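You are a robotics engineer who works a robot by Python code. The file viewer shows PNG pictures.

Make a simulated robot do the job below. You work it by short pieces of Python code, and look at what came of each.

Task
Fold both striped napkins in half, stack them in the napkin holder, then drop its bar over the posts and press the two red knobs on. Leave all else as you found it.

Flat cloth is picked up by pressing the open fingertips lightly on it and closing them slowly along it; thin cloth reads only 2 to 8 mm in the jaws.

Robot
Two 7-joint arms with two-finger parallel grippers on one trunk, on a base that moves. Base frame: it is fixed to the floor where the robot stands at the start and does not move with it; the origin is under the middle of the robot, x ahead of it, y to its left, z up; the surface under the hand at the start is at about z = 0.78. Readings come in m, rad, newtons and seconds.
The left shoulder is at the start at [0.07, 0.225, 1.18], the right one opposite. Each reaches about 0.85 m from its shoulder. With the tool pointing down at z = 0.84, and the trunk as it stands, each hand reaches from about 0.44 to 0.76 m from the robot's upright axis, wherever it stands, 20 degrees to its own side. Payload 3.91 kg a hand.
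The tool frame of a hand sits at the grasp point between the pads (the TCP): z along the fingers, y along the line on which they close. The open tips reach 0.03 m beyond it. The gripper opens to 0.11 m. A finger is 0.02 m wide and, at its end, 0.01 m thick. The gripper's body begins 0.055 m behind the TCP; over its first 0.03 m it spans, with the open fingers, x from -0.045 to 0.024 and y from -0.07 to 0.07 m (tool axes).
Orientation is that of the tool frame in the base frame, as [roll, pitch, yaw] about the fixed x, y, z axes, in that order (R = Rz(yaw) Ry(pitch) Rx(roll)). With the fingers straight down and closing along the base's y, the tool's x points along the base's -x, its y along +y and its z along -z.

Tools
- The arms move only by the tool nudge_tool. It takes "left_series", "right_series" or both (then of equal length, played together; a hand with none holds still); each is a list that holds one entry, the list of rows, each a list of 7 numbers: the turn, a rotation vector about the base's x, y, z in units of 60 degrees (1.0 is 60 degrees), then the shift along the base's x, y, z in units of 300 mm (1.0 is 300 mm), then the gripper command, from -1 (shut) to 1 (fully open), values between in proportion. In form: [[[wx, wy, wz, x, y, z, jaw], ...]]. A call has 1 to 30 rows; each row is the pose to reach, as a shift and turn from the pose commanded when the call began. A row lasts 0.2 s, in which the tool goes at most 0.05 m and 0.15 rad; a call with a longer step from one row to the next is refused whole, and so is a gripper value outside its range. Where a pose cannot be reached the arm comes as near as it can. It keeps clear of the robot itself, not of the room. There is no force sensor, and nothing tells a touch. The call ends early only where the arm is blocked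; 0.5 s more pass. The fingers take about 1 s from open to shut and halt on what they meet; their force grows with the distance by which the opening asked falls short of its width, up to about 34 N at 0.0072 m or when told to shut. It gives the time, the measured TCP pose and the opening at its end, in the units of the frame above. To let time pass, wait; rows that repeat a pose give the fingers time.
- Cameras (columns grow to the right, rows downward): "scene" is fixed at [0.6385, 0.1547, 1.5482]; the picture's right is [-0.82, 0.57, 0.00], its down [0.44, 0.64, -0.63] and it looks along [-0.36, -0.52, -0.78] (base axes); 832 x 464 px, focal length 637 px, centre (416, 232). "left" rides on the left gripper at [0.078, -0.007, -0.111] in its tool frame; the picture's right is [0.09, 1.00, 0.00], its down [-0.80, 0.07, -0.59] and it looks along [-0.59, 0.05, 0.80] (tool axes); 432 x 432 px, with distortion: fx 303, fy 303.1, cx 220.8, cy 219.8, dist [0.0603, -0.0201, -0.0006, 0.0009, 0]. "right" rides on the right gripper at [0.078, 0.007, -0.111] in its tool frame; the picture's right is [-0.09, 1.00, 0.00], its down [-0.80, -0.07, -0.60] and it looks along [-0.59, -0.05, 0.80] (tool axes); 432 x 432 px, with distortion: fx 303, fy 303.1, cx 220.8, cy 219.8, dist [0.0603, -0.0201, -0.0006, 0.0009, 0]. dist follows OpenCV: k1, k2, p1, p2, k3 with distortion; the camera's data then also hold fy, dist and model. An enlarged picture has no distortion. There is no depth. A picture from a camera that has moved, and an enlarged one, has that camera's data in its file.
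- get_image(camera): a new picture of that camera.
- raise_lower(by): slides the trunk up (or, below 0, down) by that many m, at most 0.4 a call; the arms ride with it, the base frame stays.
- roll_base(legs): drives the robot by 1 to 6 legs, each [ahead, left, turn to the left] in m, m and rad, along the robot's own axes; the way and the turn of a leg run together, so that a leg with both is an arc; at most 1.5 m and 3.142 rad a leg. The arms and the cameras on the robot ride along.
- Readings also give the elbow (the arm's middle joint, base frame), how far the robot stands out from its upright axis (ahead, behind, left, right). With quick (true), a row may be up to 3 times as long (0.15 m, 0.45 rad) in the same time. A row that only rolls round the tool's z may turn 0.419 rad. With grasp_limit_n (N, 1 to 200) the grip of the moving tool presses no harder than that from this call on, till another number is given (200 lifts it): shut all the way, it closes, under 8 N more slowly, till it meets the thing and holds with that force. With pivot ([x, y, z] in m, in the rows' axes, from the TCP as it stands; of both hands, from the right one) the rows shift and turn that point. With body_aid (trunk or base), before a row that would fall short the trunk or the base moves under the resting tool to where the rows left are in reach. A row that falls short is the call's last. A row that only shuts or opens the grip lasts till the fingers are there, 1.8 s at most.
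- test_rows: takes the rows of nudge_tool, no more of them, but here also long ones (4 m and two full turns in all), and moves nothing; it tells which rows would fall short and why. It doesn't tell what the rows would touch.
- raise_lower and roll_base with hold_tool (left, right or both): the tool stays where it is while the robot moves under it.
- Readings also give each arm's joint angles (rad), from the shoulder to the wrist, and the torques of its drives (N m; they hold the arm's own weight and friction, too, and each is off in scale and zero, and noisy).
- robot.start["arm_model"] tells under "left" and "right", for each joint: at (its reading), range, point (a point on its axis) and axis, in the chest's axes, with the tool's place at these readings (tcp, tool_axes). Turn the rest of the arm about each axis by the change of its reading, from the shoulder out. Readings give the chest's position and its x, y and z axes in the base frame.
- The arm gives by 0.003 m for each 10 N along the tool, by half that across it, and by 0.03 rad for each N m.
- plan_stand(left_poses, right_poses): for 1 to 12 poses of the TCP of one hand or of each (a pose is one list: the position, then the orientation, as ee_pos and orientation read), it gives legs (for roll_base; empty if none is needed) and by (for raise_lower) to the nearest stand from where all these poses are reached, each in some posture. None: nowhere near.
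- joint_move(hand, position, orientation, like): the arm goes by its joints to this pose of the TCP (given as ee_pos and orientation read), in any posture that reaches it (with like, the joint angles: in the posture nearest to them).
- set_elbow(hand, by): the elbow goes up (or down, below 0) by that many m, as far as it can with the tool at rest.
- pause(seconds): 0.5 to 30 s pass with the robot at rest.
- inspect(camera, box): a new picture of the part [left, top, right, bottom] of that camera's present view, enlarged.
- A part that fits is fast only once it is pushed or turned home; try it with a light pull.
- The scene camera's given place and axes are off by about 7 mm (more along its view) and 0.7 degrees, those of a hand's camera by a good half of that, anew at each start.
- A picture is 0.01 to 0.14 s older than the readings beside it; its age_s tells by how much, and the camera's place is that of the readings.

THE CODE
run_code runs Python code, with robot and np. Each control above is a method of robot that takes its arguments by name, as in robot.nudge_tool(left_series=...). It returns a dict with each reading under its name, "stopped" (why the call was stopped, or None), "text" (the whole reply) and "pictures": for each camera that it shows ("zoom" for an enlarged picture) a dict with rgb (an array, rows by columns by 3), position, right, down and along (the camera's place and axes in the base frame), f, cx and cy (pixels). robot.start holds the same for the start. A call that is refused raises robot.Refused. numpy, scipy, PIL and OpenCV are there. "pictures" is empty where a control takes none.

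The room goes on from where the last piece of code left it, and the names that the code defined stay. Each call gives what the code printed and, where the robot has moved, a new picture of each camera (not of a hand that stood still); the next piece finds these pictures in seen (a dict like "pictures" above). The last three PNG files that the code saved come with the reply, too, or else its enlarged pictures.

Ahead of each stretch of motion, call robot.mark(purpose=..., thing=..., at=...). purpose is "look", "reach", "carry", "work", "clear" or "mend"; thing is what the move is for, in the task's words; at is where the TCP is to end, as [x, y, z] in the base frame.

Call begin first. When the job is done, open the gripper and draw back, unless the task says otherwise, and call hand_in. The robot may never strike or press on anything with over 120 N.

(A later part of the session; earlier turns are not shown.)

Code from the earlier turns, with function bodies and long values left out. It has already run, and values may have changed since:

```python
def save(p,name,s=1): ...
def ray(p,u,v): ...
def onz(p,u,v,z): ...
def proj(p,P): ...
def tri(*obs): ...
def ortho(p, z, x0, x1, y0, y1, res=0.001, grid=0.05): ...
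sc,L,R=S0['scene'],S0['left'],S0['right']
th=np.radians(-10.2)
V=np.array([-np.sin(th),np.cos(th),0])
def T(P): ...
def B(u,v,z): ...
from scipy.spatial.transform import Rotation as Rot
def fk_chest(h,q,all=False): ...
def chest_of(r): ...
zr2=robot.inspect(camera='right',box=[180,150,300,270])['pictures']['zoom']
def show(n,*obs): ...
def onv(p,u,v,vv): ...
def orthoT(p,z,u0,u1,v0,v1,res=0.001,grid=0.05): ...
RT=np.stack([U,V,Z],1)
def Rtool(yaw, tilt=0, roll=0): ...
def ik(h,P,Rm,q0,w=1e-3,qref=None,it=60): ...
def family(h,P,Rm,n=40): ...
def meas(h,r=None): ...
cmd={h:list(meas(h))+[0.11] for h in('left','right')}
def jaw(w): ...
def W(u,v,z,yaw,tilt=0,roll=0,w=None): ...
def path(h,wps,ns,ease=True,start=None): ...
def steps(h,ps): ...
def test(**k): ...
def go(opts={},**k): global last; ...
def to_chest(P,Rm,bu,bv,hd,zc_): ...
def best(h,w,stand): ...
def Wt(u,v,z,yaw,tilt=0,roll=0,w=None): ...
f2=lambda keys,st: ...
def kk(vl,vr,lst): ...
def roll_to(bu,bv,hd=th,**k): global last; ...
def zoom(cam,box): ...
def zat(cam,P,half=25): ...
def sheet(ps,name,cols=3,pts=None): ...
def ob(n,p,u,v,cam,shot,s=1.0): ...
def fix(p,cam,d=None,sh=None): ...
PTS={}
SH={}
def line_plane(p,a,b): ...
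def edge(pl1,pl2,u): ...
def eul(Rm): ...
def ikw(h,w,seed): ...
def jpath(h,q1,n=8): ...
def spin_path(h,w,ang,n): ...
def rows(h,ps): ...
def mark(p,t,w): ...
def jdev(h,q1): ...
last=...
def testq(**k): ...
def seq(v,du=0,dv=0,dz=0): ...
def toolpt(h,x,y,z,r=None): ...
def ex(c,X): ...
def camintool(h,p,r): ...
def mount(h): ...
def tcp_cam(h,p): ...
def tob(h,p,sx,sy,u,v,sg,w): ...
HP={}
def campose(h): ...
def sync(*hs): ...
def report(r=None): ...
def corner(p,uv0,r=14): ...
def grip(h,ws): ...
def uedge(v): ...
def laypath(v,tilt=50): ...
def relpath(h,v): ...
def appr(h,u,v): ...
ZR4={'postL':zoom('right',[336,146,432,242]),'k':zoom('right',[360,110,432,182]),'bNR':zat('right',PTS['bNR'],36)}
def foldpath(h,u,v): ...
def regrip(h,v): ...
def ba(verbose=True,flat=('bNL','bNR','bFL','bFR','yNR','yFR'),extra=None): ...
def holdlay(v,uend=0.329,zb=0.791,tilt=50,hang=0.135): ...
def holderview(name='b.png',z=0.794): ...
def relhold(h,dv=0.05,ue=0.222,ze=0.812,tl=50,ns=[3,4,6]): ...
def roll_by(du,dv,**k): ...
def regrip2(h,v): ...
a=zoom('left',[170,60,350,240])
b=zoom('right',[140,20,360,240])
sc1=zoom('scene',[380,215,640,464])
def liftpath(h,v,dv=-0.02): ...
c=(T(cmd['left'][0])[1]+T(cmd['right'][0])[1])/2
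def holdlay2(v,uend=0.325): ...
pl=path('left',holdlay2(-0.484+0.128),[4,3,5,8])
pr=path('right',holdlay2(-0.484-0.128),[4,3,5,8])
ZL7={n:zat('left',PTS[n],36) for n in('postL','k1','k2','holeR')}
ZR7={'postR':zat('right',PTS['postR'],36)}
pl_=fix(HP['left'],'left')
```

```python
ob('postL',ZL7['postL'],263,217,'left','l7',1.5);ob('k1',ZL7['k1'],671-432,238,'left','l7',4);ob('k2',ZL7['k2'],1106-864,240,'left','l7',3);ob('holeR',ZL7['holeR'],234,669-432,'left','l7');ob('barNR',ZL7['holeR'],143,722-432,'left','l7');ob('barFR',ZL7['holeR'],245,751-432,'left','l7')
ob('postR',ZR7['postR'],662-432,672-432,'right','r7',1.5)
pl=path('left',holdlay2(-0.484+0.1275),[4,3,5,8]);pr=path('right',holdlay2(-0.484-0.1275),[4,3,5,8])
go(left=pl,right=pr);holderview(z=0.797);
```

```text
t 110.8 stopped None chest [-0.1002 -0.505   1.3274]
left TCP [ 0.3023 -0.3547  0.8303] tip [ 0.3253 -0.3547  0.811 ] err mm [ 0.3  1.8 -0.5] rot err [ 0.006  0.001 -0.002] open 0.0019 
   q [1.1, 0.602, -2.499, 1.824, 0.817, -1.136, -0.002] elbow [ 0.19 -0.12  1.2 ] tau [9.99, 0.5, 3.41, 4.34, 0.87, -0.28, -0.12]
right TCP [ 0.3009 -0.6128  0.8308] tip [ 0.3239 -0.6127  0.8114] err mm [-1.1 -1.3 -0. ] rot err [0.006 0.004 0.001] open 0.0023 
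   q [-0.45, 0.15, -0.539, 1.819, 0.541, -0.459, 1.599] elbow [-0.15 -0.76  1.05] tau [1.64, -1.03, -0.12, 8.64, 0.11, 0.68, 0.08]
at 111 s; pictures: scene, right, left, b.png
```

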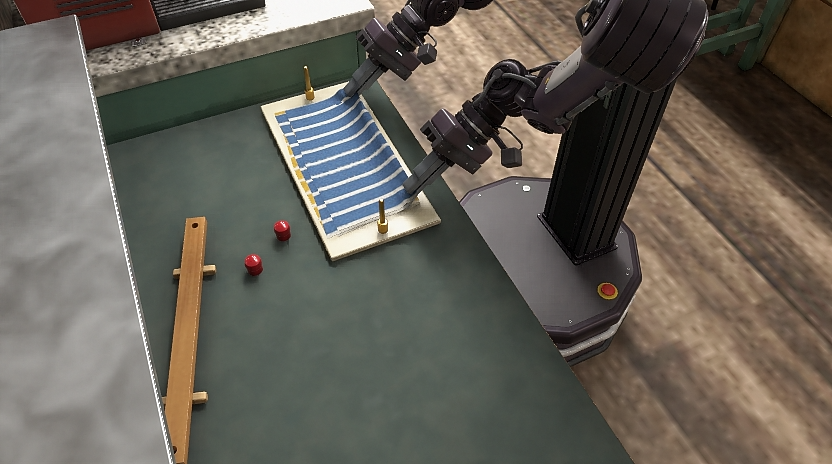

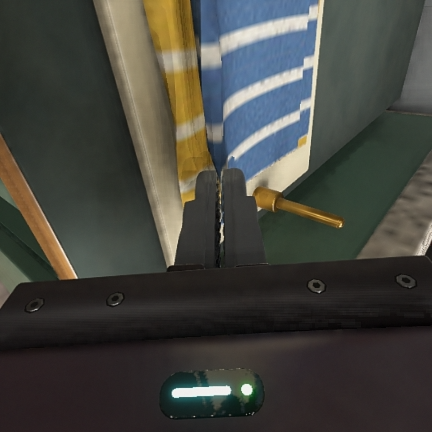

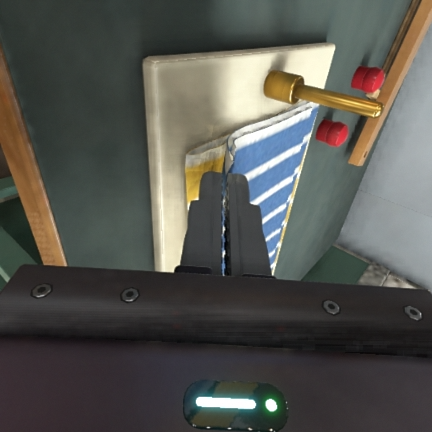

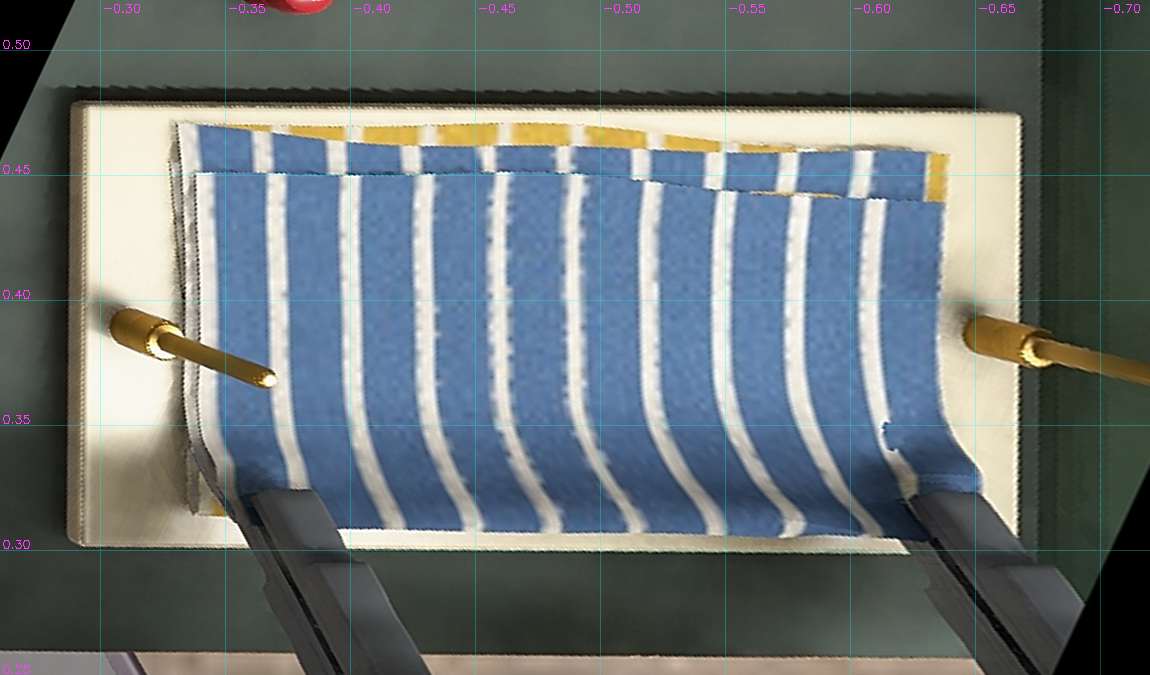

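```python
def rel2(h,tail,ns):
    u,v,z=T(cmd[h][0]+0.03*cmd[h][1][:,2])
    return path(h,[Wt(u+0.004,v,z+0.006,-90,50,w=0.02),Wt(u-0.035,v+0.002,z+0.009,-90,50,w=0.028)]+tail,[3,4]+ns)
for tl,end in[(60,(0.36,-0.16,1.06)),(65,(0.38,-0.16,1.06)),(70,(0.40,-0.16,1.05))]:
    pl=rel2('left',[Wt(0.275,-0.31,0.875,-90,52,w=0.04),Wt(*end,-90,tl,w=0.05)],[4,9])
    pr=rel2('right',[Wt(0.275,-0.60,0.865,-90,46,w=0.04),Wt(0.33,-0.56,0.95,-90,30,w=0.06)],[4,9])
    print(tl,testq(left=pl,right=pr),steps('left',pl))
```

```text
60 ["right hand would fall short: row 18, 19, 20 (row 18: the arm would meet the robot's body; short by 0.013 m and 0.035 rad; another posture of the arm reaches the last pose; with body_aid the robot looks for a place from which the rows are in reach)"] (np.float64(0.0376), 0.021)
65 ["right hand would fall short: row 18, 19, 20 (row 18: the arm would meet the robot's body; short by 0.013 m and 0.035 rad; another posture of the arm reaches the last pose; with body_aid the robot looks for a place from which the rows are in reach)"] (np.float64(0.0385), 0.035)
70 ["right hand would fall short: row 18, 19, 20 (row 18: the arm would meet the robot's body; short by 0.013 m and 0.035 rad; another posture of the arm reaches the last pose; with body_aid the robot looks for a place from which the rows are in reach)"] (np.float64(0.0386), 0.049)
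at 111 s; pictures: scene
```

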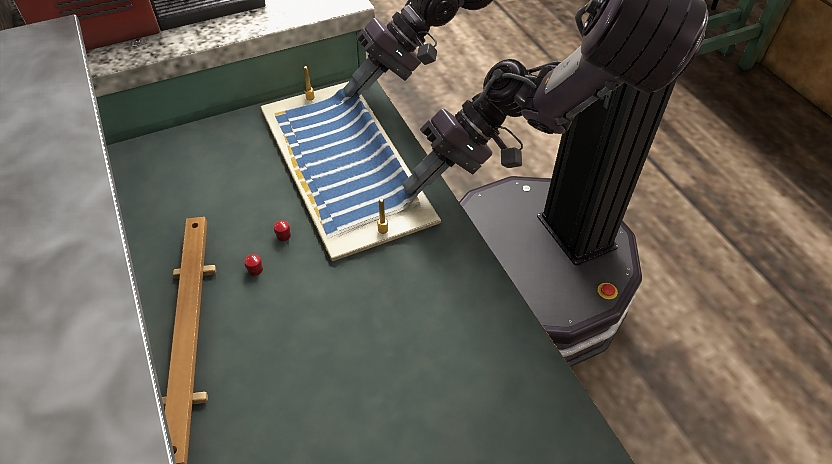

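```python
pl=rel2('left',[Wt(0.275,-0.31,0.875,-90,52,w=0.04),Wt(0.38,-0.16,1.06,-90,68,w=0.05)],[4,9])
pr=rel2('right',[Wt(0.29,-0.612,0.88,-90,46,w=0.04),Wt(0.44,-0.62,0.96,-90,22,w=0.06)],[4,9])
t=testq(left=pl,right=pr);print(t,steps('left',pl),steps('right',pr))
print([ (T(p+Rm@[0,w/2+0.01,0.03])[[0,2]].round(3)) for p,Rm,w in pr])
if t==['every row is in reach']:
    mark('clear','folded blue napkin',pr[-1])
    go(left=pl,right=pr);holderview(z=0.797)
```

```text
['every row is in reach'] (np.float64(0.0383), 0.043) (np.float64(0.0288), 0.064)
[array([0.334, 0.822]), array([0.339, 0.828]), array([0.342, 0.833]), array([0.337, 0.835]), array([0.324, 0.836]), array([0.311, 0.837]), array([0.305, 0.839]), array([0.306, 0.848]), array([0.308, 0.865]), array([0.309, 0.885]), array([0.311, 0.902]), array([0.318, 0.914]), array([0.334, 0.926]), array([0.356, 0.937]), array([0.382, 0.948]), array([0.41 , 0.957]), array([0.435, 0.964]), array([0.457, 0.97 ]), array([0.472, 0.974]), array([0.477, 0.975])]
t 116.4 stopped None chest [-0.0995 -0.503   1.3281]
left TCP [ 0.3542 -0.1605  1.0708] tip [ 0.3821 -0.1606  1.0596] err mm [ 2.1 -0.5 -0.4] rot err [-0.005 -0.002 -0.002] open 0.0502 
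   q [1.023, 1.719, -1.876, 2.32, 0.546, -0.513, -0.337] elbow [-0.06  0.02  1.34] tau [4.19, 5.12, 5.77, 4.01, 1.41, 0.28, -0.06]
right TCP [ 0.4289 -0.6209  0.9886] tip [ 0.4401 -0.6208  0.9607] err mm [ 0.2 -0.9  0.7] rot err [ 0.004  0.003 -0.   ] open 0.0594 
   q [0.361, 0.152, -0.66, 1.733, 1.166, -1.689, 1.077] elbow [ 0.09 -0.76  1.06] tau [11.52, -1.87, 2.53, 7.64, -0.16, 0.34, 0.07]
at 116 s; pictures: scene, right, left, b.png
```

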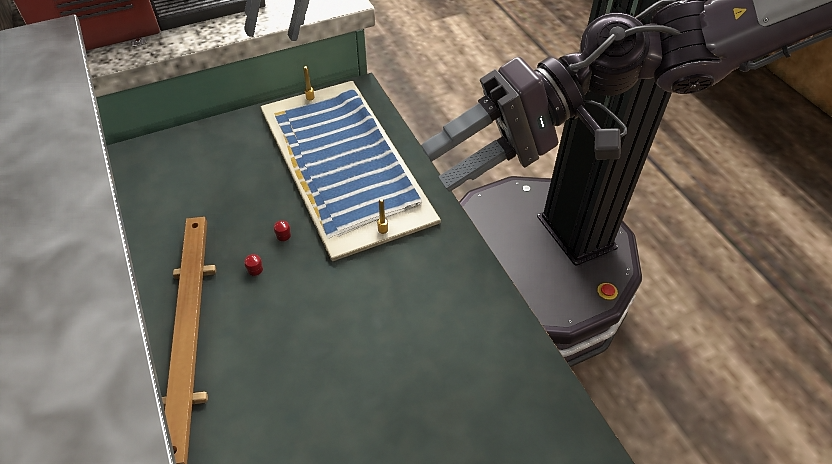

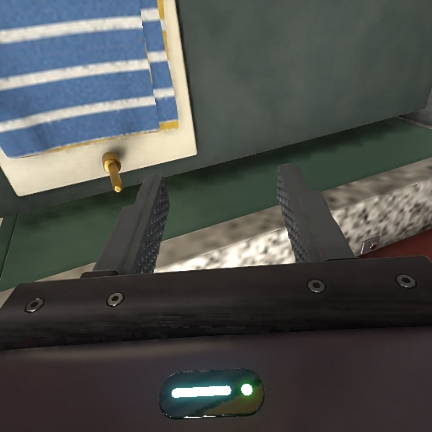

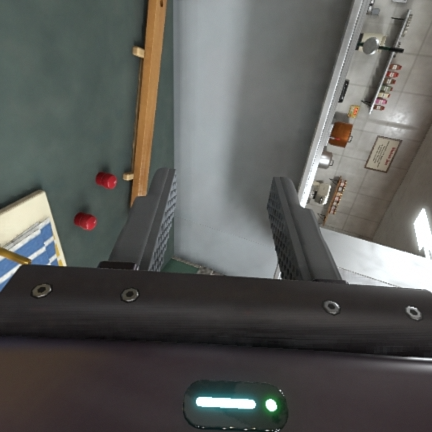

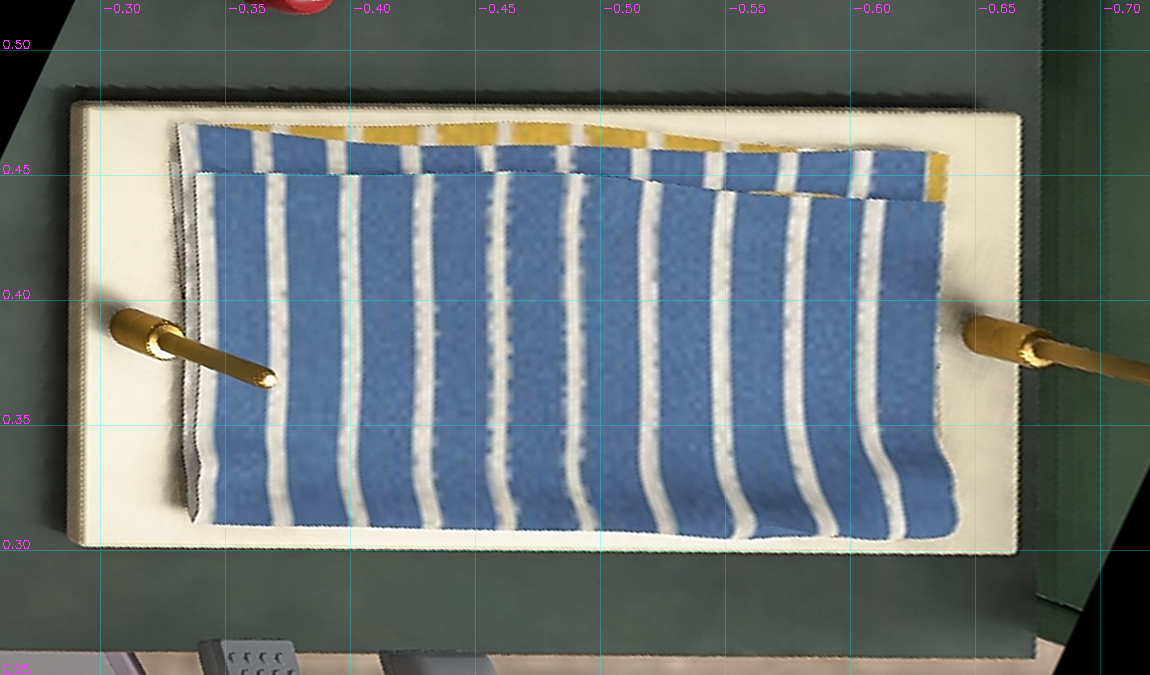

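```python
zsf=zoom('left',[250,0,432,220]);save(zsf,'a.png',2)
zsr=zoom('right',[0,60,200,260]);save(zsr,'c.png',2)
Lp=fix(seen['left'],'left');scf=fix(sc,'scene')
for nm,a,b in[('front bottom',(355,0),(298,195)),('front top',(369,0),(306,205))]:
    print(nm,edge(line_plane(Lp,a,b),line_plane(scf,(78,18),(175,462)),0.69) if 0 else '',end=' ')
    p1=line_plane(Lp,a,b);p2=line_plane(scf,(77,18),(174,462))
    print(T(np.linalg.solve(np.array([p1[0],p2[0],V]),[p1[0]@p1[1],p2[0]@p2[1],-0.27])))
print(T(Lp['position']))
```

```text
front bottom  [ 0.6889 -0.27    1.0824]
front top  [ 0.6858 -0.27    1.0983]
[ 0.2472 -0.0772  1.1056]
at 116 s; pictures: a.png, c.png
```

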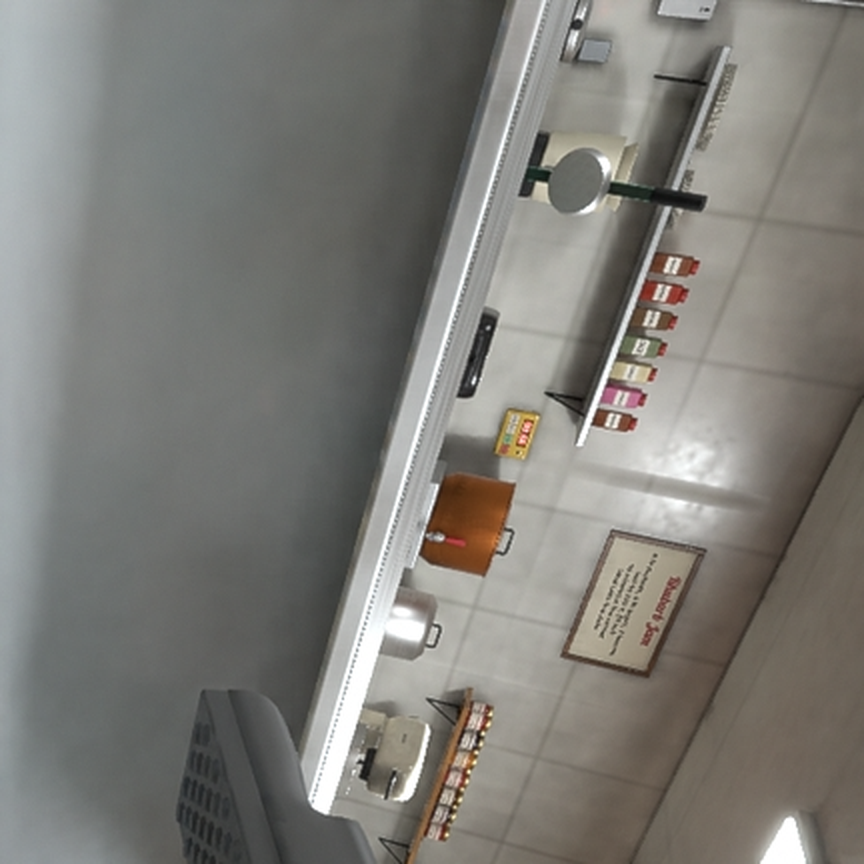

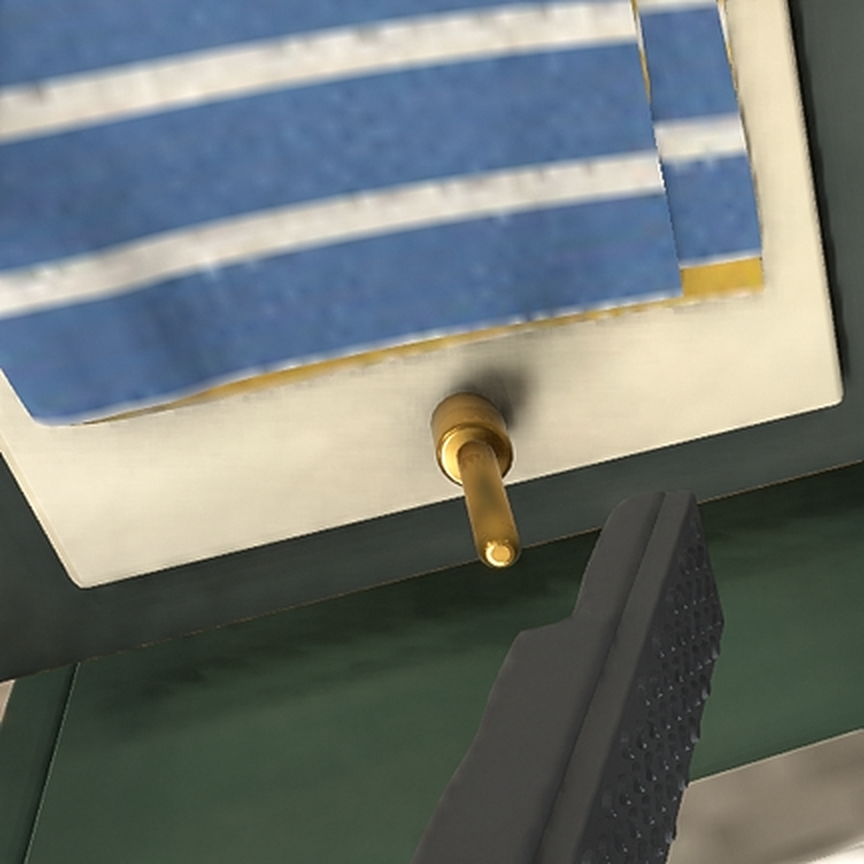

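```python
zf=fix(zsf,'left');p2=line_plane(scf,(77,18),(174,462))
for nm,a,b in[('bottom',(507/2,0),(300/2,765/2)),('top',(550/2,0),(331/2,810/2))]:
    p1=line_plane(zf,a,b);print(nm,T(np.linalg.solve(np.array([p1[0],p2[0],V]),[p1[0]@p1[1],p2[0]@p2[1],-0.27])))
ba(extra=ex)
hL,hR=T(PTS['holeL']),T(PTS['holeR']);barc=(hL+hR)/2;baryaw=-np.degrees(np.arctan2((hL-hR)[0],(hL-hR)[1]));print('bar',barc,baryaw)
pL_,pR_=T(PTS['postL']),T(PTS['postR']);postc=(pL_+pR_)/2;postyaw=-np.degrees(np.arctan2((pL_-pR_)[0],(pL_-pR_)[1]));print('posts',postc,postyaw)
print('bar bottom',tri((fix(ZL7['holeR'],'left',sh=SH['l7']),113,261),(fix(ZR4['postL'],'right',sh=SH['r4']),275,199),(fix(zr2,'right',sh=SH['r0']),56,312)))
def Wb(u,v,z,yaw,lean=30,tilt=0,w=None,d=0.019):
    Rm=RT@Rot.from_euler('z',np.radians(yaw)).as_matrix()@Rtool(-90,tilt,lean);return (B(u,v,z)-d*Rm[:,2],Rm,w)
def boxd(P,lo,hi): P=T(P);return np.linalg.norm(np.maximum(0,np.maximum(np.array(lo)-P,P-np.array(hi))))
SHELF=([0.684,-0.60,1.068],[1.2,1,1.10]);CNT=([0.22,-2,0],[1.2,-0.718,0.90])
def clear(h,ps,c,C,q0,box):
    out=[];q=q0
    for p,Rm,w in ps:
        q,e,pts=ik(h,C.T@(p-c),C.T@Rm,q);pts=pts@C.T+c
        sp=[(pts[5],0.055),(pts[4],0.07),((pts[4]+pts[3])/2,0.05),(pts[3],0.06),(p+Rm@[0.078,0,-0.115],0.03),(p+Rm@[0,0,-0.125],0.055)]+[(p+Rm@[x,y,z],0.005) for x in(-0.045,0.024) for y in(-0.075,0.075) for z in(-0.055,-0.11)]
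        out.append(round(min(boxd(P,*box)-r for P,r in sp),3))
    return out,q,e
c,C=chest_of(last)
for du,dv in[(0.16,0.35),(0.14,0.35)]:
    sh=B(du,dv,0);st=(cmd['right'][0]+sh,cmd['right'][1],0.06)
    ps=path('right',[Wb(0.655,-0.265,0.872,baryaw*0.8,24,14),Wb(barc[0]-0.002,barc[1],0.83,baryaw,30,3),Wb(*barc[:2],0.7988,baryaw)],[6,5,4],start=st)
    o,q,e=clear('right',[st]+ps,c+sh,C,np.array(last['right_joint angles']),SHELF);print(o,q.round(2),e)
    print(testq(right=[(p-sh,Rm,w) for p,Rm,w in ps]))
```

```text
bottom [ 0.6891 -0.27    1.0817]
top [ 0.6861 -0.27    1.0969]
scene [-0.0038  0.0036  0.0084  0.0005  0.0056  0.0055] sd [0.0023 0.0015 0.0011 0.0016 0.0024 0.0015]
left [-0.0001 -0.0029 -0.0037  0.0011 -0.0095 -0.0003] sd [0.0004 0.0004 0.0006 0.0018 0.0018 0.0015]
right [ 0.0004 -0.0012 -0.0034  0.0039 -0.0026  0.0059] sd [0.0005 0.0004 0.0006 0.0016 0.0017 0.0016]
barFR [ 0.6521 -0.451   0.8052] sd [0.0006 0.0007 0.0007]
barNR [ 0.6259 -0.4429  0.8052] sd [0.0006 0.0007 0.0007]
holeL [ 0.7428 -0.1038  0.8055] sd [0.0008 0.0009 0.0007]
holeR [ 0.6435 -0.4319  0.8054] sd [0.0006 0.0007 0.0007]
k1 [ 0.5264 -0.3784  0.8066] sd [0.0005 0.0005 0.0006]
k2 [ 0.583  -0.3343  0.8064] sd [0.0005 0.0005 0.0006]
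postL [ 0.3877 -0.3147  0.8592] sd [0.0004 0.0004 0.0005]
postR [ 0.3847 -0.6577  0.8592] sd [0.0006 0.0006 0.0005]
tNR [ 0.2482 -0.6955  0.7794] sd [0.0008 0.0012 0.0013]
rms 0.69 [('k2', 'r0', array([2.2, 3.7])), ('k2', 'l6', array([-3.3,  0.4]))]
post span 0.34297691289675175 hole span 0.3427706703047959
bar [ 0.6932 -0.2679  0.8055] -16.84166530371565
posts [ 0.3862 -0.4862  0.8592] -0.5001955636963594
bar bottom (array([ 0.5372, -0.5466,  0.7927]), [0.0003, 0.0002, 0.0001])
[np.float64(0.041), np.float64(0.038), np.float64(0.034), np.float64(0.033), np.float64(0.021), np.float64(0.032), np.float64(0.039), np.float64(0.03), np.float64(0.019), np.float64(0.011), np.float64(0.008), np.float64(0.011), np.float64(0.017), np.float64(0.026), np.float64(0.033), np.float64(0.036)] [ 0.73 -0.23  0.63  0.63  0.1  -1.21  1.4 ] 3.3429247040029244e-06
['every row is in reach']
[np.float64(0.061), np.float64(0.057), np.float64(0.047), np.float64(0.044), np.float64(0.027), np.float64(0.033), np.float64(0.039), np.float64(0.029), np.float64(0.019), np.float64(0.011), np.float64(0.008), np.float64(0.011), np.float64(0.017), np.float64(0.026), np.float64(0.03), np.float64(0.03)] [ 0.88 -0.14  0.68  0.33  0.13 -1.09  1.37] 6.9689685412819474e-06
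['every row is in reach']
at 116 s; pictures: scene
```

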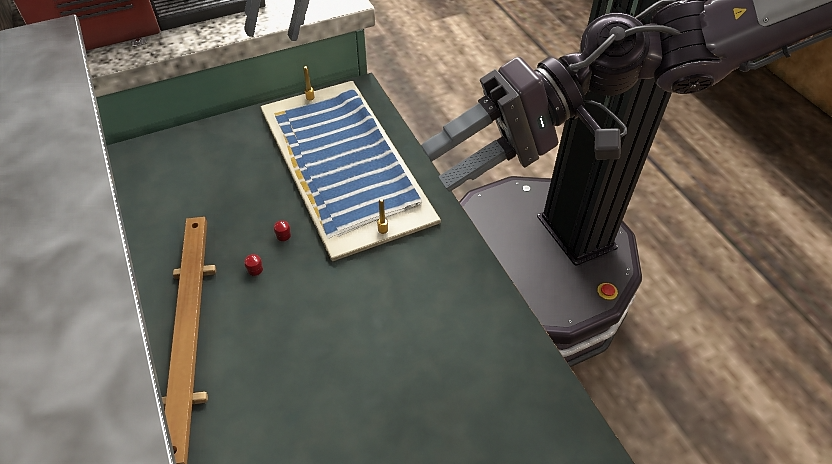

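```python
LEAN=35
gB=Wb(*barc[:2],0.799,baryaw,LEAN)
mark('reach','bar of the napkin holder',gB)
roll_by(0.163,0.35)
```

```text
leg [0.1625 0.3502 0.    ]
t 119.5 stopped None chest [ 0.064  -0.156   1.3284]
left TCP [0.5218 0.1849 1.0716] tip [0.5497 0.1847 1.0604] err mm [0. 0. 0.] rot err [0. 0. 0.] open 0.0502 
   q [1.023, 1.721, -1.874, 2.32, 0.543, -0.515, -0.339] elbow [0.11 0.37 1.34] tau [4.64, 5.89, 5.87, 4.06, 1.38, 0.25, -0.09]
right TCP [ 0.5914 -0.2762  0.9888] tip [ 0.6026 -0.2761  0.9609] err mm [0. 0. 0.] rot err [0. 0. 0.] open 0.0594 
   q [0.361, 0.154, -0.66, 1.735, 1.164, -1.691, 1.077] elbow [ 0.25 -0.42  1.06] tau [11.03, -1.6, 3.25, 7.27, -0.09, 0.34, -0.02]
at 120 s; pictures: scene, right, left
```

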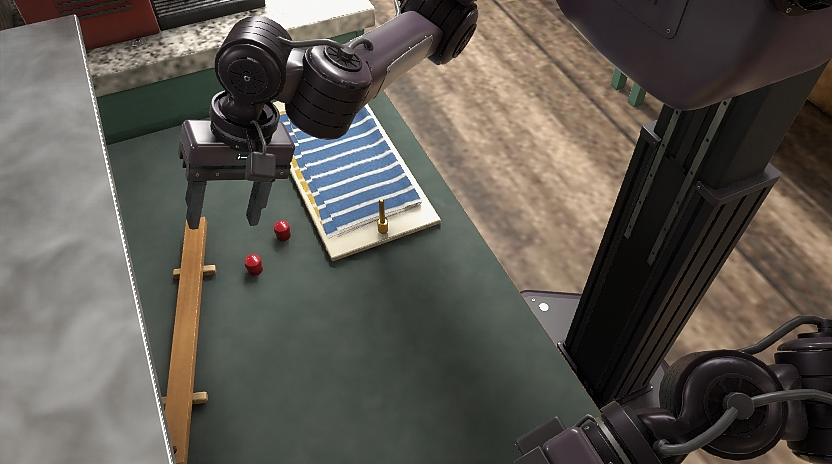

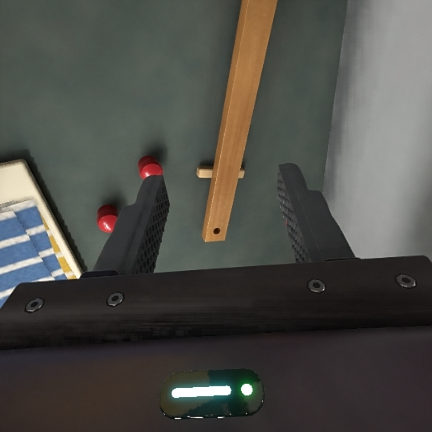

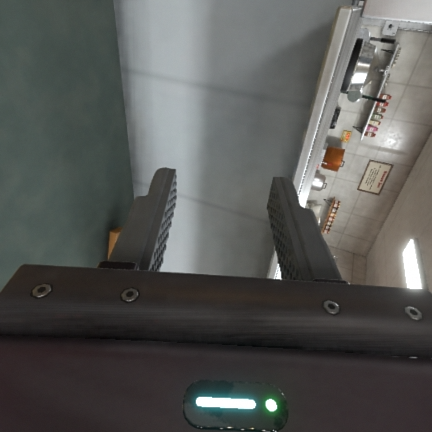

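```python
sync()
pr=path('right',[Wb(0.645,-0.266,0.868,baryaw*0.8,28,19),Wb(barc[0]-0.002,barc[1],0.83,baryaw,LEAN,8),Wb(*barc[:2],0.799,baryaw,LEAN,0,w=0.055)],[7,5,5])
c,C=chest_of(last);print(clear('right',pr,c,C,np.array(last['right_joint angles']),SHELF))
print([T(p+Rm@[-0.01,w/2,0.03]).round(3)[[0,2]] for p,Rm,w in pr])
for o in[Wt(0.42,0.06,0.99,-90,40,-12),Wt(0.44,0.06,0.99,-90,45,-15)]:
    pl=path('left',[o],[17]);print(testq(left=pl,right=pr),steps('left',pl),steps('right',pr))
    sh=B(-0.135,-0.10,0);a,Mt=mount('left');cp=o[0]+sh+o[1]@a;M=o[1]@Mt
    cam=dict(HP['left']);cam.update(position=cp,right=M[:,0],down=M[:,1],along=M[:,2]);print(T(cp),proj(cam,PTS['postL']),proj(cam,PTS['postR']))
```

```text
([np.float64(0.037), np.float64(0.036), np.float64(0.039), np.float64(0.04), np.float64(0.038), np.float64(0.045), np.float64(0.055), np.float64(0.06), np.float64(0.048), np.float64(0.038), np.float64(0.031), np.float64(0.03), np.float64(0.033), np.float64(0.037), np.float64(0.041), np.float64(0.045), np.float64(0.046)], array([ 0.6934, -0.1908,  0.6593,  0.6189, -0.2177, -1.2085,  1.6363]), np.float64(3.1549525109940946e-06))
[array([0.632, 0.967]), array([0.636, 0.955]), array([0.643, 0.937]), array([0.651, 0.917]), array([0.659, 0.896]), array([0.668, 0.878]), array([0.676, 0.864]), array([0.686, 0.854]), array([0.697, 0.845]), array([0.708, 0.836]), array([0.717, 0.828]), array([0.721, 0.82 ]), array([0.721, 0.811]), array([0.721, 0.801]), array([0.72 , 0.793]), array([0.719, 0.787]), array([0.719, 0.784])]
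['left hand would fall short: row 12, 13, 14, 15, 16, 17 (row 12: joint 2, 4 at its end (1 is at the shoulder); short by 0.006 m and 0.017 rad; the last pose is in reach with the trunk moved by 0.05 m; with body_aid the robot looks for a place from which the rows are in reach)'] (np.float64(0.0158), 0.047) (np.float64(0.0219), 0.088)
[0.2015 0.0659 1.079 ] [203.9006 242.8072] [196.2999 330.1437]
['every row is in reach'] (np.float64(0.0147), 0.042) (np.float64(0.0219), 0.088)
[0.2181 0.0722 1.0673] [185.539  238.8741] [185.074 321.182]
at 120 s; pictures: scene
```

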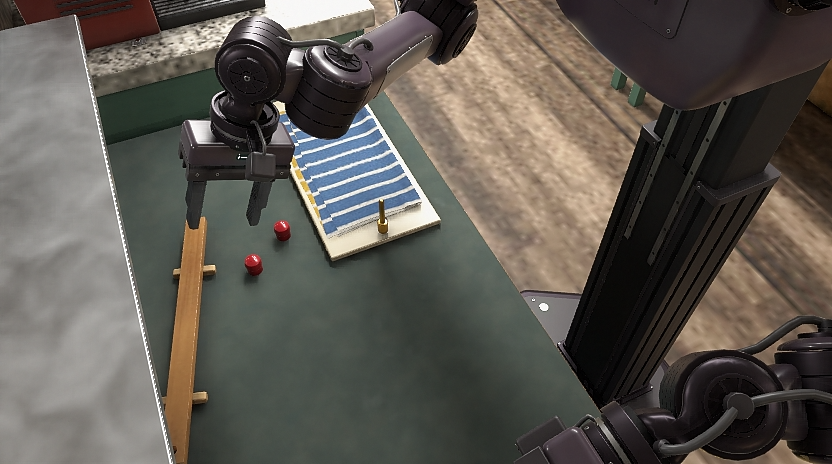

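```python
o=Wt(0.455,0.06,0.975,-90,42,-16,w=0.08);pl=path('left',[o],[17]);t=testq(left=pl,right=pr);print(t)
sh=B(-0.135,-0.10,0);a,Mt=mount('left');cp=o[0]+sh+o[1]@a;M=o[1]@Mt
cam=dict(HP['left']);cam.update(position=cp,right=M[:,0],down=M[:,1],along=M[:,2]);print(T(cp),proj(cam,PTS['postL']))
if t==['every row is in reach']:
    mark('reach','bar of the napkin holder',pr[-1]);go(left=pl,right=pr)
```

```text
['every row is in reach']
[0.2386 0.0742 1.0553] [189.1441 246.3909]
t 125.7 stopped None chest [ 0.0655 -0.1564  1.3273]
left TCP [0.4349 0.0698 0.9972] tip [0.4543 0.0615 0.9758] err mm [-0.8  1.5  0.8] rot err [-0.001 -0.002  0.002] open 0.0796 
   q [0.979, 1.644, -1.815, 2.449, -0.002, -0.532, -0.01] elbow [0.13 0.37 1.32] tau [4.94, 4.6, 5.11, 4.78, 0.91, 0.32, 0.05]
right TCP [ 0.6896 -0.28    0.8152] tip [ 0.6946 -0.2636  0.7906] err mm [-0.4 -1.7  0.6] rot err [-0.001  0.001  0.   ] open 0.0552 
   q [0.693, -0.061, 0.445, 0.524, -0.646, -1.079, 2.131] elbow [ 0.33 -0.38  1.11] tau [16.33, -0.75, -0.5, 6.78, -0.85, 0.33, 0.07]
at 126 s; pictures: scene, right, left
```

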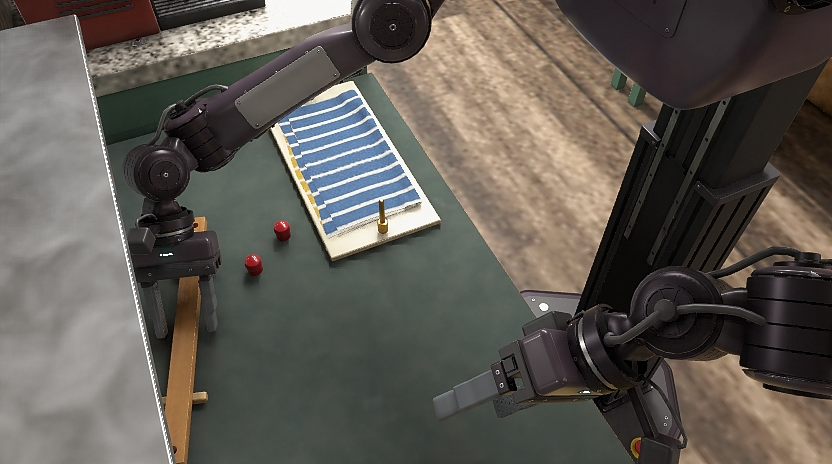

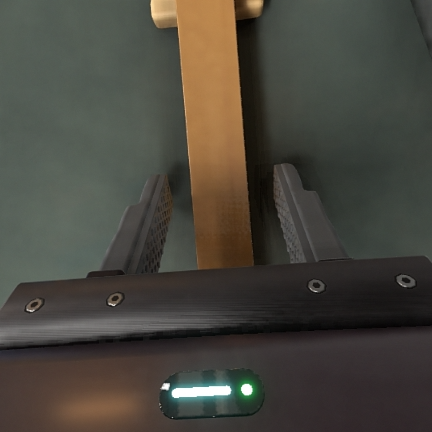

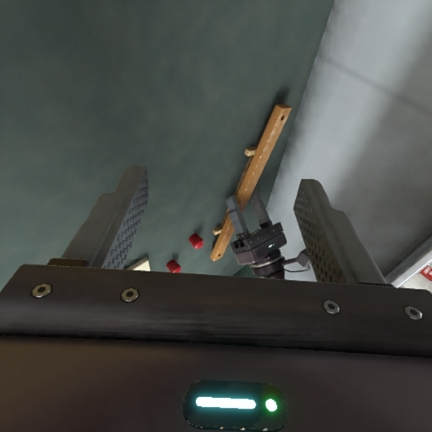

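```python
G0=campose('right');Gm=meas('right')
go(right=grip('right',[0.034,0.0]))
G1=campose('right')
zl1=zat('left',PTS['holeL'],36);zl2=zat('left',PTS['holeR'],36);zs1=zoom('scene',[140,380,280,464]);
sheet([fix(zl1,'left'),fix(zl2,'left'),fix(HP['right'],'right')],'a.png',3,list(PTS.values()));sheet([fix(zs1,'scene')],'b.png',1,list(PTS.values()))
```

```text
t 126.5 stopped None chest [ 0.0654 -0.1565  1.3273]
left TCP [0.435  0.0697 0.9974] tip [0.4544 0.0614 0.976 ] err mm [-0.7  1.4  1. ] rot err [-0.001 -0.002  0.002] open 0.0796 
   q [0.979, 1.644, -1.815, 2.449, -0.002, -0.532, -0.01] elbow [0.13 0.37 1.32] tau [4.21, 4.79, 4.84, 5.1, 1.0, 0.25, -0.02]
right TCP [ 0.6904 -0.2799  0.8141] tip [ 0.6953 -0.2635  0.7895] err mm [ 0.4 -1.6 -0.4] rot err [-0.002  0.003 -0.   ] open 0.0274 
   q [0.698, -0.059, 0.443, 0.515, -0.639, -1.075, 2.126] elbow [ 0.34 -0.37  1.11] tau [16.17, -0.07, -1.05, 7.11, -0.66, 0.36, 0.07]
at 126 s; pictures: scene, right, a.png, b.png
```

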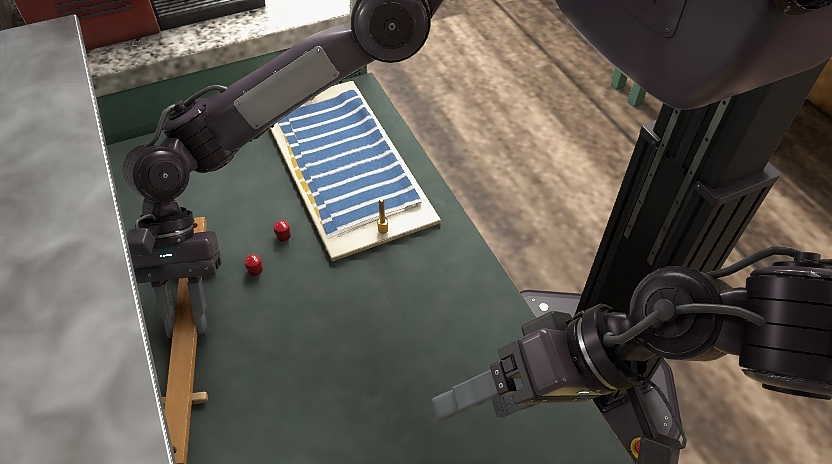

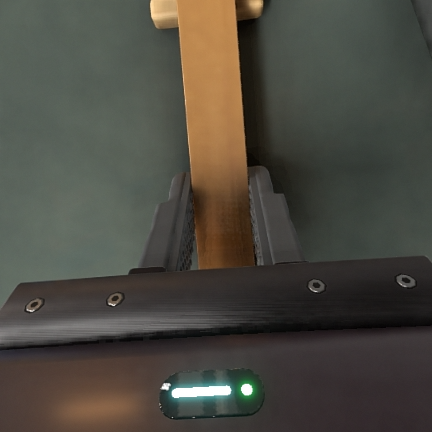

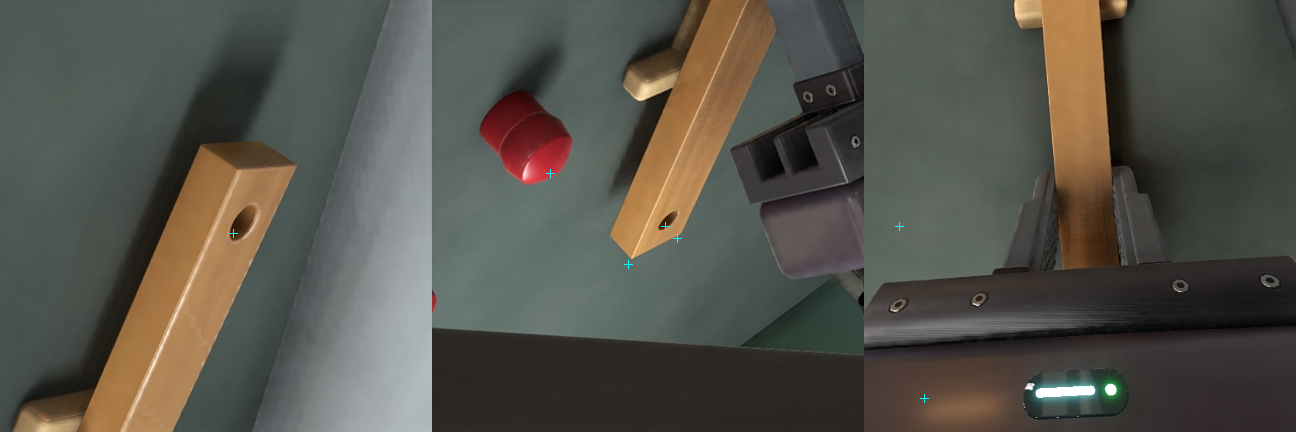

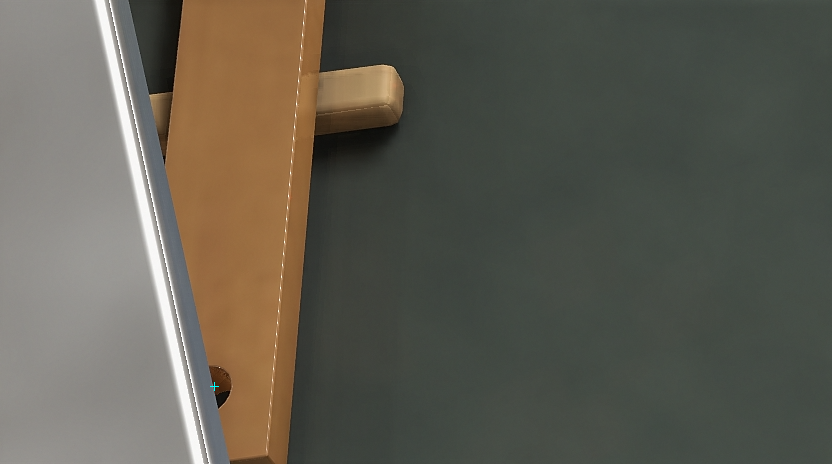

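```python
Pg=(G0[0]+G1[0]+Gm[0]+meas('right')[0])/4;Rg=Rot.from_matrix(np.array([G0[1],G1[1],Gm[1],meas('right')[1]])).mean().as_matrix()
print('actual-cmd',T(Pg-cmd['right'][0]),T(Rot.from_matrix(Rg@cmd['right'][1].T).as_rotvec()))
shift=B(0.0005,0,0)
HOLE={n:Rg.T@(PTS[n]+shift-Pg) for n in('holeL','holeR')};print(HOLE)
K1,K2=T(PTS['k1']),T(PTS['k2'])
def full(du,dv):
    f=lambda w:(w[0]-B(du,dv,0),w[1],w[2])
    l=[Wb(0.688,-0.268,0.815,baryaw,LEAN),Wb(0.62,-0.29,0.855,baryaw*0.7,LEAN)]+[f(w) for w in[Wb(0.45,-0.44,0.888,postyaw,LEAN),Wb(*postc[:2],0.875,postyaw,LEAN),Wb(*postc[:2],0.818,postyaw,LEAN),Wb(*postc[:2],0.88,postyaw,20),
       Wt(*K1[:2],0.85,-90),Wt(*K1[:2],0.786,-90),Wt(0.5,-0.45,0.88,-90),Wt(*pR_[:2],0.875,-90),Wt(*pR_[:2],0.83,-90),Wt(*pR_[:2],0.89,-90),Wt(*K2[:2],0.85,-90),Wt(*K2[:2],0.786,-90),Wt(0.5,-0.32,0.88,-90),Wt(*pL_[:2],0.875,-90),Wt(*pL_[:2],0.83,-90),Wt(*pL_[:2],0.93,-90)]]
    return l
for du,dv in[(0,0),(-0.05,-0.02),(-0.085,-0.035),(-0.10,-0.03)]:
    print(du,dv,testq(right=[(p,Rm,0) for p,Rm,w in full(du,dv)]))
```

```text
actual-cmd [ 0.0002 -0.0011 -0.0003] [-0.0021  0.0023 -0.0012]
{'holeL': array([ 0.1456, -0.0002,  0.112 ]), 'holeR': array([-0.1358,  0.0002, -0.0838])}
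0 0 ["right hand would fall short: row 3, 4, 5, 6, 7, 8, 9 (row 3: the arm would meet the robot's body; short by 0.201 m and 0.175 rad; another posture of the arm reaches the last pose; with body_aid the robot looks for a place from which the rows are in reach)"]
-0.05 -0.02 ["right hand would fall short: row 3, 4, 5, 6, 7, 15 (row 3: the arm would meet the robot's body; short by 0.154 m and 0.157 rad; another posture of the arm reaches the last pose; with body_aid the robot looks for a place from which the rows are in reach)"]
-0.085 -0.035 ["right hand would fall short: row 3, 4, 5, 6, 7, 15 (row 3: the arm would meet the robot's body; short by 0.115 m and 0.157 rad; another posture of the arm reaches the last pose; with body_aid the robot looks for a place from which the rows are in reach)"]
-0.1 -0.03 ["right hand would fall short: row 3, 4, 5, 6, 7, 16 (row 3: the arm would meet the robot's body; short by 0.105 m and 0.157 rad; another posture of the arm reaches the last pose; with body_aid the robot looks for a place from which the rows are in reach)"]
at 126 s; pictures: scene
```

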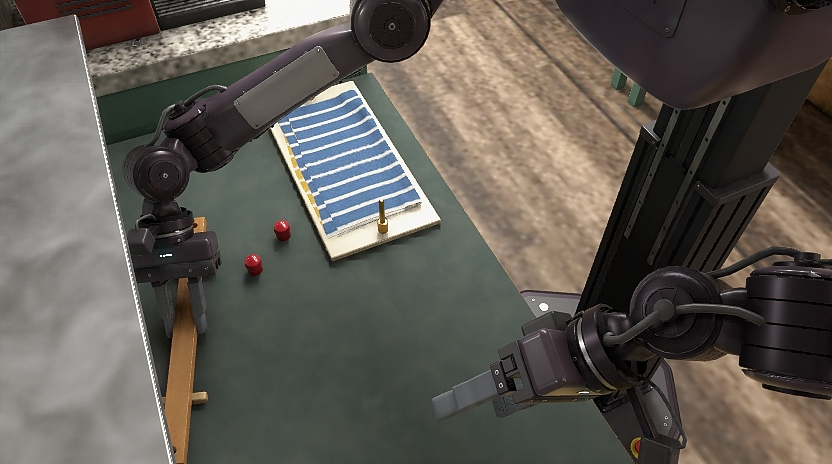

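```python
c,C=chest_of(last);q=np.array(last['right_joint angles'])
ps=path('right',full(-0.085,-0.035)[:5],[2,4,6,3,2])
for p,Rm,w in ps:
    q,e,pts=ik('right',C.T@(p-c),C.T@Rm,q);print(T(p).round(2),q.round(2),pts[3].round(2))
print(testq(right=ps))
for du,dv in[(-0.165,-0.2),(-0.12,-0.15),(-0.12,-0.2),(-0.165,-0.1),(-0.2,-0.1),(-0.1,-0.25)]:
    print(du,dv,testq(right=path('right',full(du,dv)[:6],[2,4,6,3,2,2])))
```

```text
[ 0.69 -0.28  0.82] [ 0.69 -0.06  0.45  0.54 -0.66 -1.09  2.14] [ 0.27 -0.21 -0.22]
[ 0.68 -0.28  0.83] [ 0.66 -0.08  0.47  0.63 -0.71 -1.14  2.19] [ 0.26 -0.21 -0.23]
[ 0.68 -0.28  0.84] [ 0.61 -0.11  0.49  0.74 -0.79 -1.21  2.24] [ 0.25 -0.2  -0.23]
[ 0.66 -0.29  0.85] [ 0.56 -0.14  0.55  0.87 -0.9  -1.3   2.3 ] [ 0.24 -0.19 -0.24]
[ 0.64 -0.29  0.86] [ 0.52 -0.19  0.64  0.98 -1.03 -1.4   2.34] [ 0.23 -0.18 -0.25]
[ 0.62 -0.3   0.87] [ 0.52 -0.25  0.76  1.06 -1.16 -1.51  2.37] [ 0.23 -0.16 -0.25]
[ 0.6  -0.31  0.88] [ 0.55 -0.3   0.9   1.1  -1.29 -1.64  2.37] [ 0.23 -0.15 -0.24]
[ 0.59 -0.33  0.89] [ 0.63 -0.35  1.11  1.13 -1.38 -1.82  2.31] [ 0.24 -0.14 -0.23]
[ 0.58 -0.35  0.89] [ 0.71 -0.38  1.3   1.17 -1.41 -1.99  2.19] [ 0.26 -0.13 -0.21]
[ 0.56 -0.37  0.9 ] [ 0.68 -0.4   1.26  1.29 -1.15 -2.01  1.9 ] [ 0.25 -0.12 -0.22]
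[ 0.55 -0.4   0.9 ] [ 0.61 -0.4   1.17  1.4  -0.86 -2.01  1.62] [ 0.24 -0.12 -0.23]
[ 0.53 -0.42  0.9 ] [ 0.53 -0.39  1.06  1.49 -0.57 -2.01  1.35] [ 0.22 -0.12 -0.24]
[ 0.51 -0.44  0.9 ] [ 0.36 -0.32  0.82  1.58  0.   -2.01  0.92] [ 0.18 -0.14 -0.26]
[ 0.48 -0.45  0.9 ] [ 0.26 -0.3   0.76  1.64  0.19 -2.01  0.74] [ 0.16 -0.15 -0.28]
[ 0.47 -0.46  0.89] [ 0.25 -0.3   0.79  1.65  0.19 -2.01  0.71] [ 0.15 -0.15 -0.28]
[ 0.47 -0.46  0.86] [ 0.27 -0.27  0.83  1.55  0.19 -1.97  0.67] [ 0.16 -0.16 -0.28]
[ 0.47 -0.46  0.83] [ 0.28 -0.27  0.86  1.47  0.19 -1.9   0.65] [ 0.16 -0.16 -0.28]
["right hand would fall short: row 7, 8, 9, 10, 11, 12, 13, 14, 15, 16, 17 (row 7: the arm would meet the robot's body; short by 0.011 m and 0.017 rad; another posture of the arm reaches the last pose; with body_aid the robot looks for a place from which the rows are in reach)"]
-0.165 -0.2 ["right hand would fall short: row 11, 12, 13, 14, 15, 16, 17, 18, 19 (row 11: the arm would meet the robot's body; short by 0.012 m and 0.035 rad; another posture of the arm reaches the last pose; with body_aid the robot looks for a place from which the rows are in reach)"]
-0.12 -0.15 ["right hand would fall short: row 7, 8, 9, 10, 11, 12, 13, 14, 15, 16, 17, 18, 19 (row 7: the arm would meet the robot's body; short by 0.011 m and 0.035 rad; another posture of the arm reaches the last pose; with body_aid the robot looks for a place from which the rows are in reach)"]
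-0.12 -0.2 ["right hand would fall short: row 8, 9, 10, 11, 12, 13, 14, 15, 16, 17, 18, 19 (row 8: the arm would meet the robot's body; short by 0.007 m and 0.017 rad; another posture of the arm reaches the last pose; with body_aid the robot looks for a place from which the rows are in reach)"]
-0.165 -0.1 ["right hand would fall short: row 13, 14, 15, 16, 18, 19 (row 13: the arm would meet the robot's body; short by 0.01 m and 0.0 rad; another posture of the arm reaches the last pose; with body_aid the robot looks for a place from which the rows are in reach)"]
-0.2 -0.1 ["right hand would fall short: row 19 (row 19: the arm would meet the robot's body; short by 0.01 m and 0.052 rad; another posture of the arm reaches the last pose; with body_aid the robot looks for a place from which the rows are in reach)"]
-0.1 -0.25 ["right hand would fall short: row 8, 9, 10, 11, 12, 13, 14, 15, 16, 17, 18, 19 (row 8: the arm would meet the robot's body; short by 0.02 m and 0.035 rad; another posture of the arm reaches the last pose; with body_aid the robot looks for a place from which the rows are in reach)"]
at 126 s; pictures: scene
```

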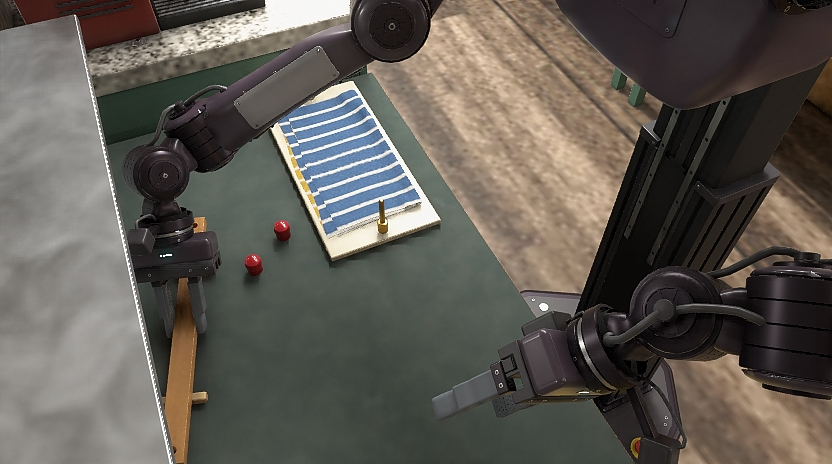

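```python
def barseq(du,dv):
    f=lambda w:(w[0]-B(du,dv,0),w[1],w[2])
    return [Wb(0.690,-0.268,0.813,baryaw,LEAN),Wb(0.645,-0.268,0.845,baryaw*0.8,LEAN),f(Wb(*postc[:2],0.884,postyaw,LEAN)),f(Wb(*postc[:2],0.818,postyaw,LEAN))]
for du,dv in[(-0.2,-0.2),(-0.2,-0.24),(-0.22,-0.22),(-0.17,-0.24),(-0.17,-0.28),(-0.24,-0.22)]:
    ps=path('right',barseq(du,dv),[3,4,6,5]);o,q,e=clear('right',ps,c,C,np.array(last['right_joint angles']),SHELF)
    print(du,dv,testq(right=ps),min(o),q.round(2))
for st in[(-0.02,-0.19),(-0.02,-0.25)]:
    for nm,w in[('k1',Wt(*K1[:2],0.786,-90)),('k2',Wt(*K2[:2],0.786,-90)),('pR',Wt(*pR_[:2],0.87,-90)),('pL',Wt(*pL_[:2],0.87,-90))]:
        P,Rm=to_chest(w[0],w[1],*st,th,1.33);f=[a for a in family('right',P,Rm,16) if a[1][6]>0 and a[1][1]>-0.12]
        print(st,nm,len(f),*(['m%.2f'%f[0][0],f[0][1].round(2)] if f else []))
```

```text
-0.2 -0.2 ["right hand would fall short: row 11, 12, 13, 14, 15 (row 11: the arm would meet the robot's body; short by 0.016 m and 0.052 rad; another posture of the arm reaches the last pose; with body_aid the robot looks for a place from which the rows are in reach)"] 0.027 [ 0.5  -0.15  0.69  0.9  -1.29 -1.46  2.33]
-0.2 -0.24 ["right hand would fall short: row 11, 12, 13, 14, 15 (row 11: the arm would meet the robot's body; short by 0.013 m and 0.052 rad; another posture of the arm reaches the last pose; with body_aid the robot looks for a place from which the rows are in reach)"] 0.027 [ 0.46 -0.18  0.56  0.93 -1.24 -1.39  2.38]
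-0.22 -0.22 ["right hand would fall short: row 12, 13, 14 (row 12: the arm would meet the robot's body; short by 0.007 m and 0.035 rad; another posture of the arm reaches the last pose; with body_aid the robot looks for a place from which the rows are in reach)"] 0.025 [ 0.53 -0.16  0.61  0.85 -1.11 -1.41  2.23]
-0.17 -0.24 ["right hand would fall short: row 10, 11, 12, 13, 14, 15, 16, 17, 18 (row 10: the arm would meet the robot's body; short by 0.019 m and 0.052 rad; another posture of the arm reaches the last pose; with body_aid the robot looks for a place from which the rows are in reach)"] 0.026 [ 0.4  -0.27  0.66  1.06 -1.35 -1.48  2.41]
-0.17 -0.28 ["right hand would fall short: row 10, 11, 12, 13, 14, 15, 16 (row 10: the arm would meet the robot's body; short by 0.016 m and 0.035 rad; another posture of the arm reaches the last pose; with body_aid the robot looks for a place from which the rows are in reach)"] 0.026 [ 0.35 -0.27  0.48  1.08 -1.27 -1.38  2.47]
-0.24 -0.22 ['every row is in reach'] 0.005 [ 0.59 -0.12  0.57  0.75 -1.01 -1.36  2.17]
(-0.02, -0.19) k1 6 m0.49 [ 0.46  0.09 -0.09  1.   -0.81 -1.4   2.41]
(-0.02, -0.19) k2 4 m0.42 [ 0.74  0.02 -0.26  0.57 -0.63 -1.24  2.35]
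(-0.02, -0.19) pR 2 m0.14 [ 0.11  0.3   0.26  1.51  1.11 -1.87  0.18]
(-0.02, -0.19) pL 7 m0.21 [-0.06  0.05 -0.32  1.86  0.13 -1.79  1.77]
(-0.02, -0.25) k1 1 m0.10 [ 0.63  0.12 -0.41  0.83 -1.09 -1.2   2.9 ]
(-0.02, -0.25) k2 2 m0.29 [ 0.73 -0.11 -0.25  0.56 -0.31 -1.28  2.13]
(-0.02, -0.25) pR 5 m0.22 [ 0.03  0.    0.52  1.75 -0.06 -1.79  1.11]
(-0.02, -0.25) pL 2 m0.21 [ 0.03  0.04 -0.52  1.78  0.25 -1.8   1.84]
at 126 s; pictures: scene
```

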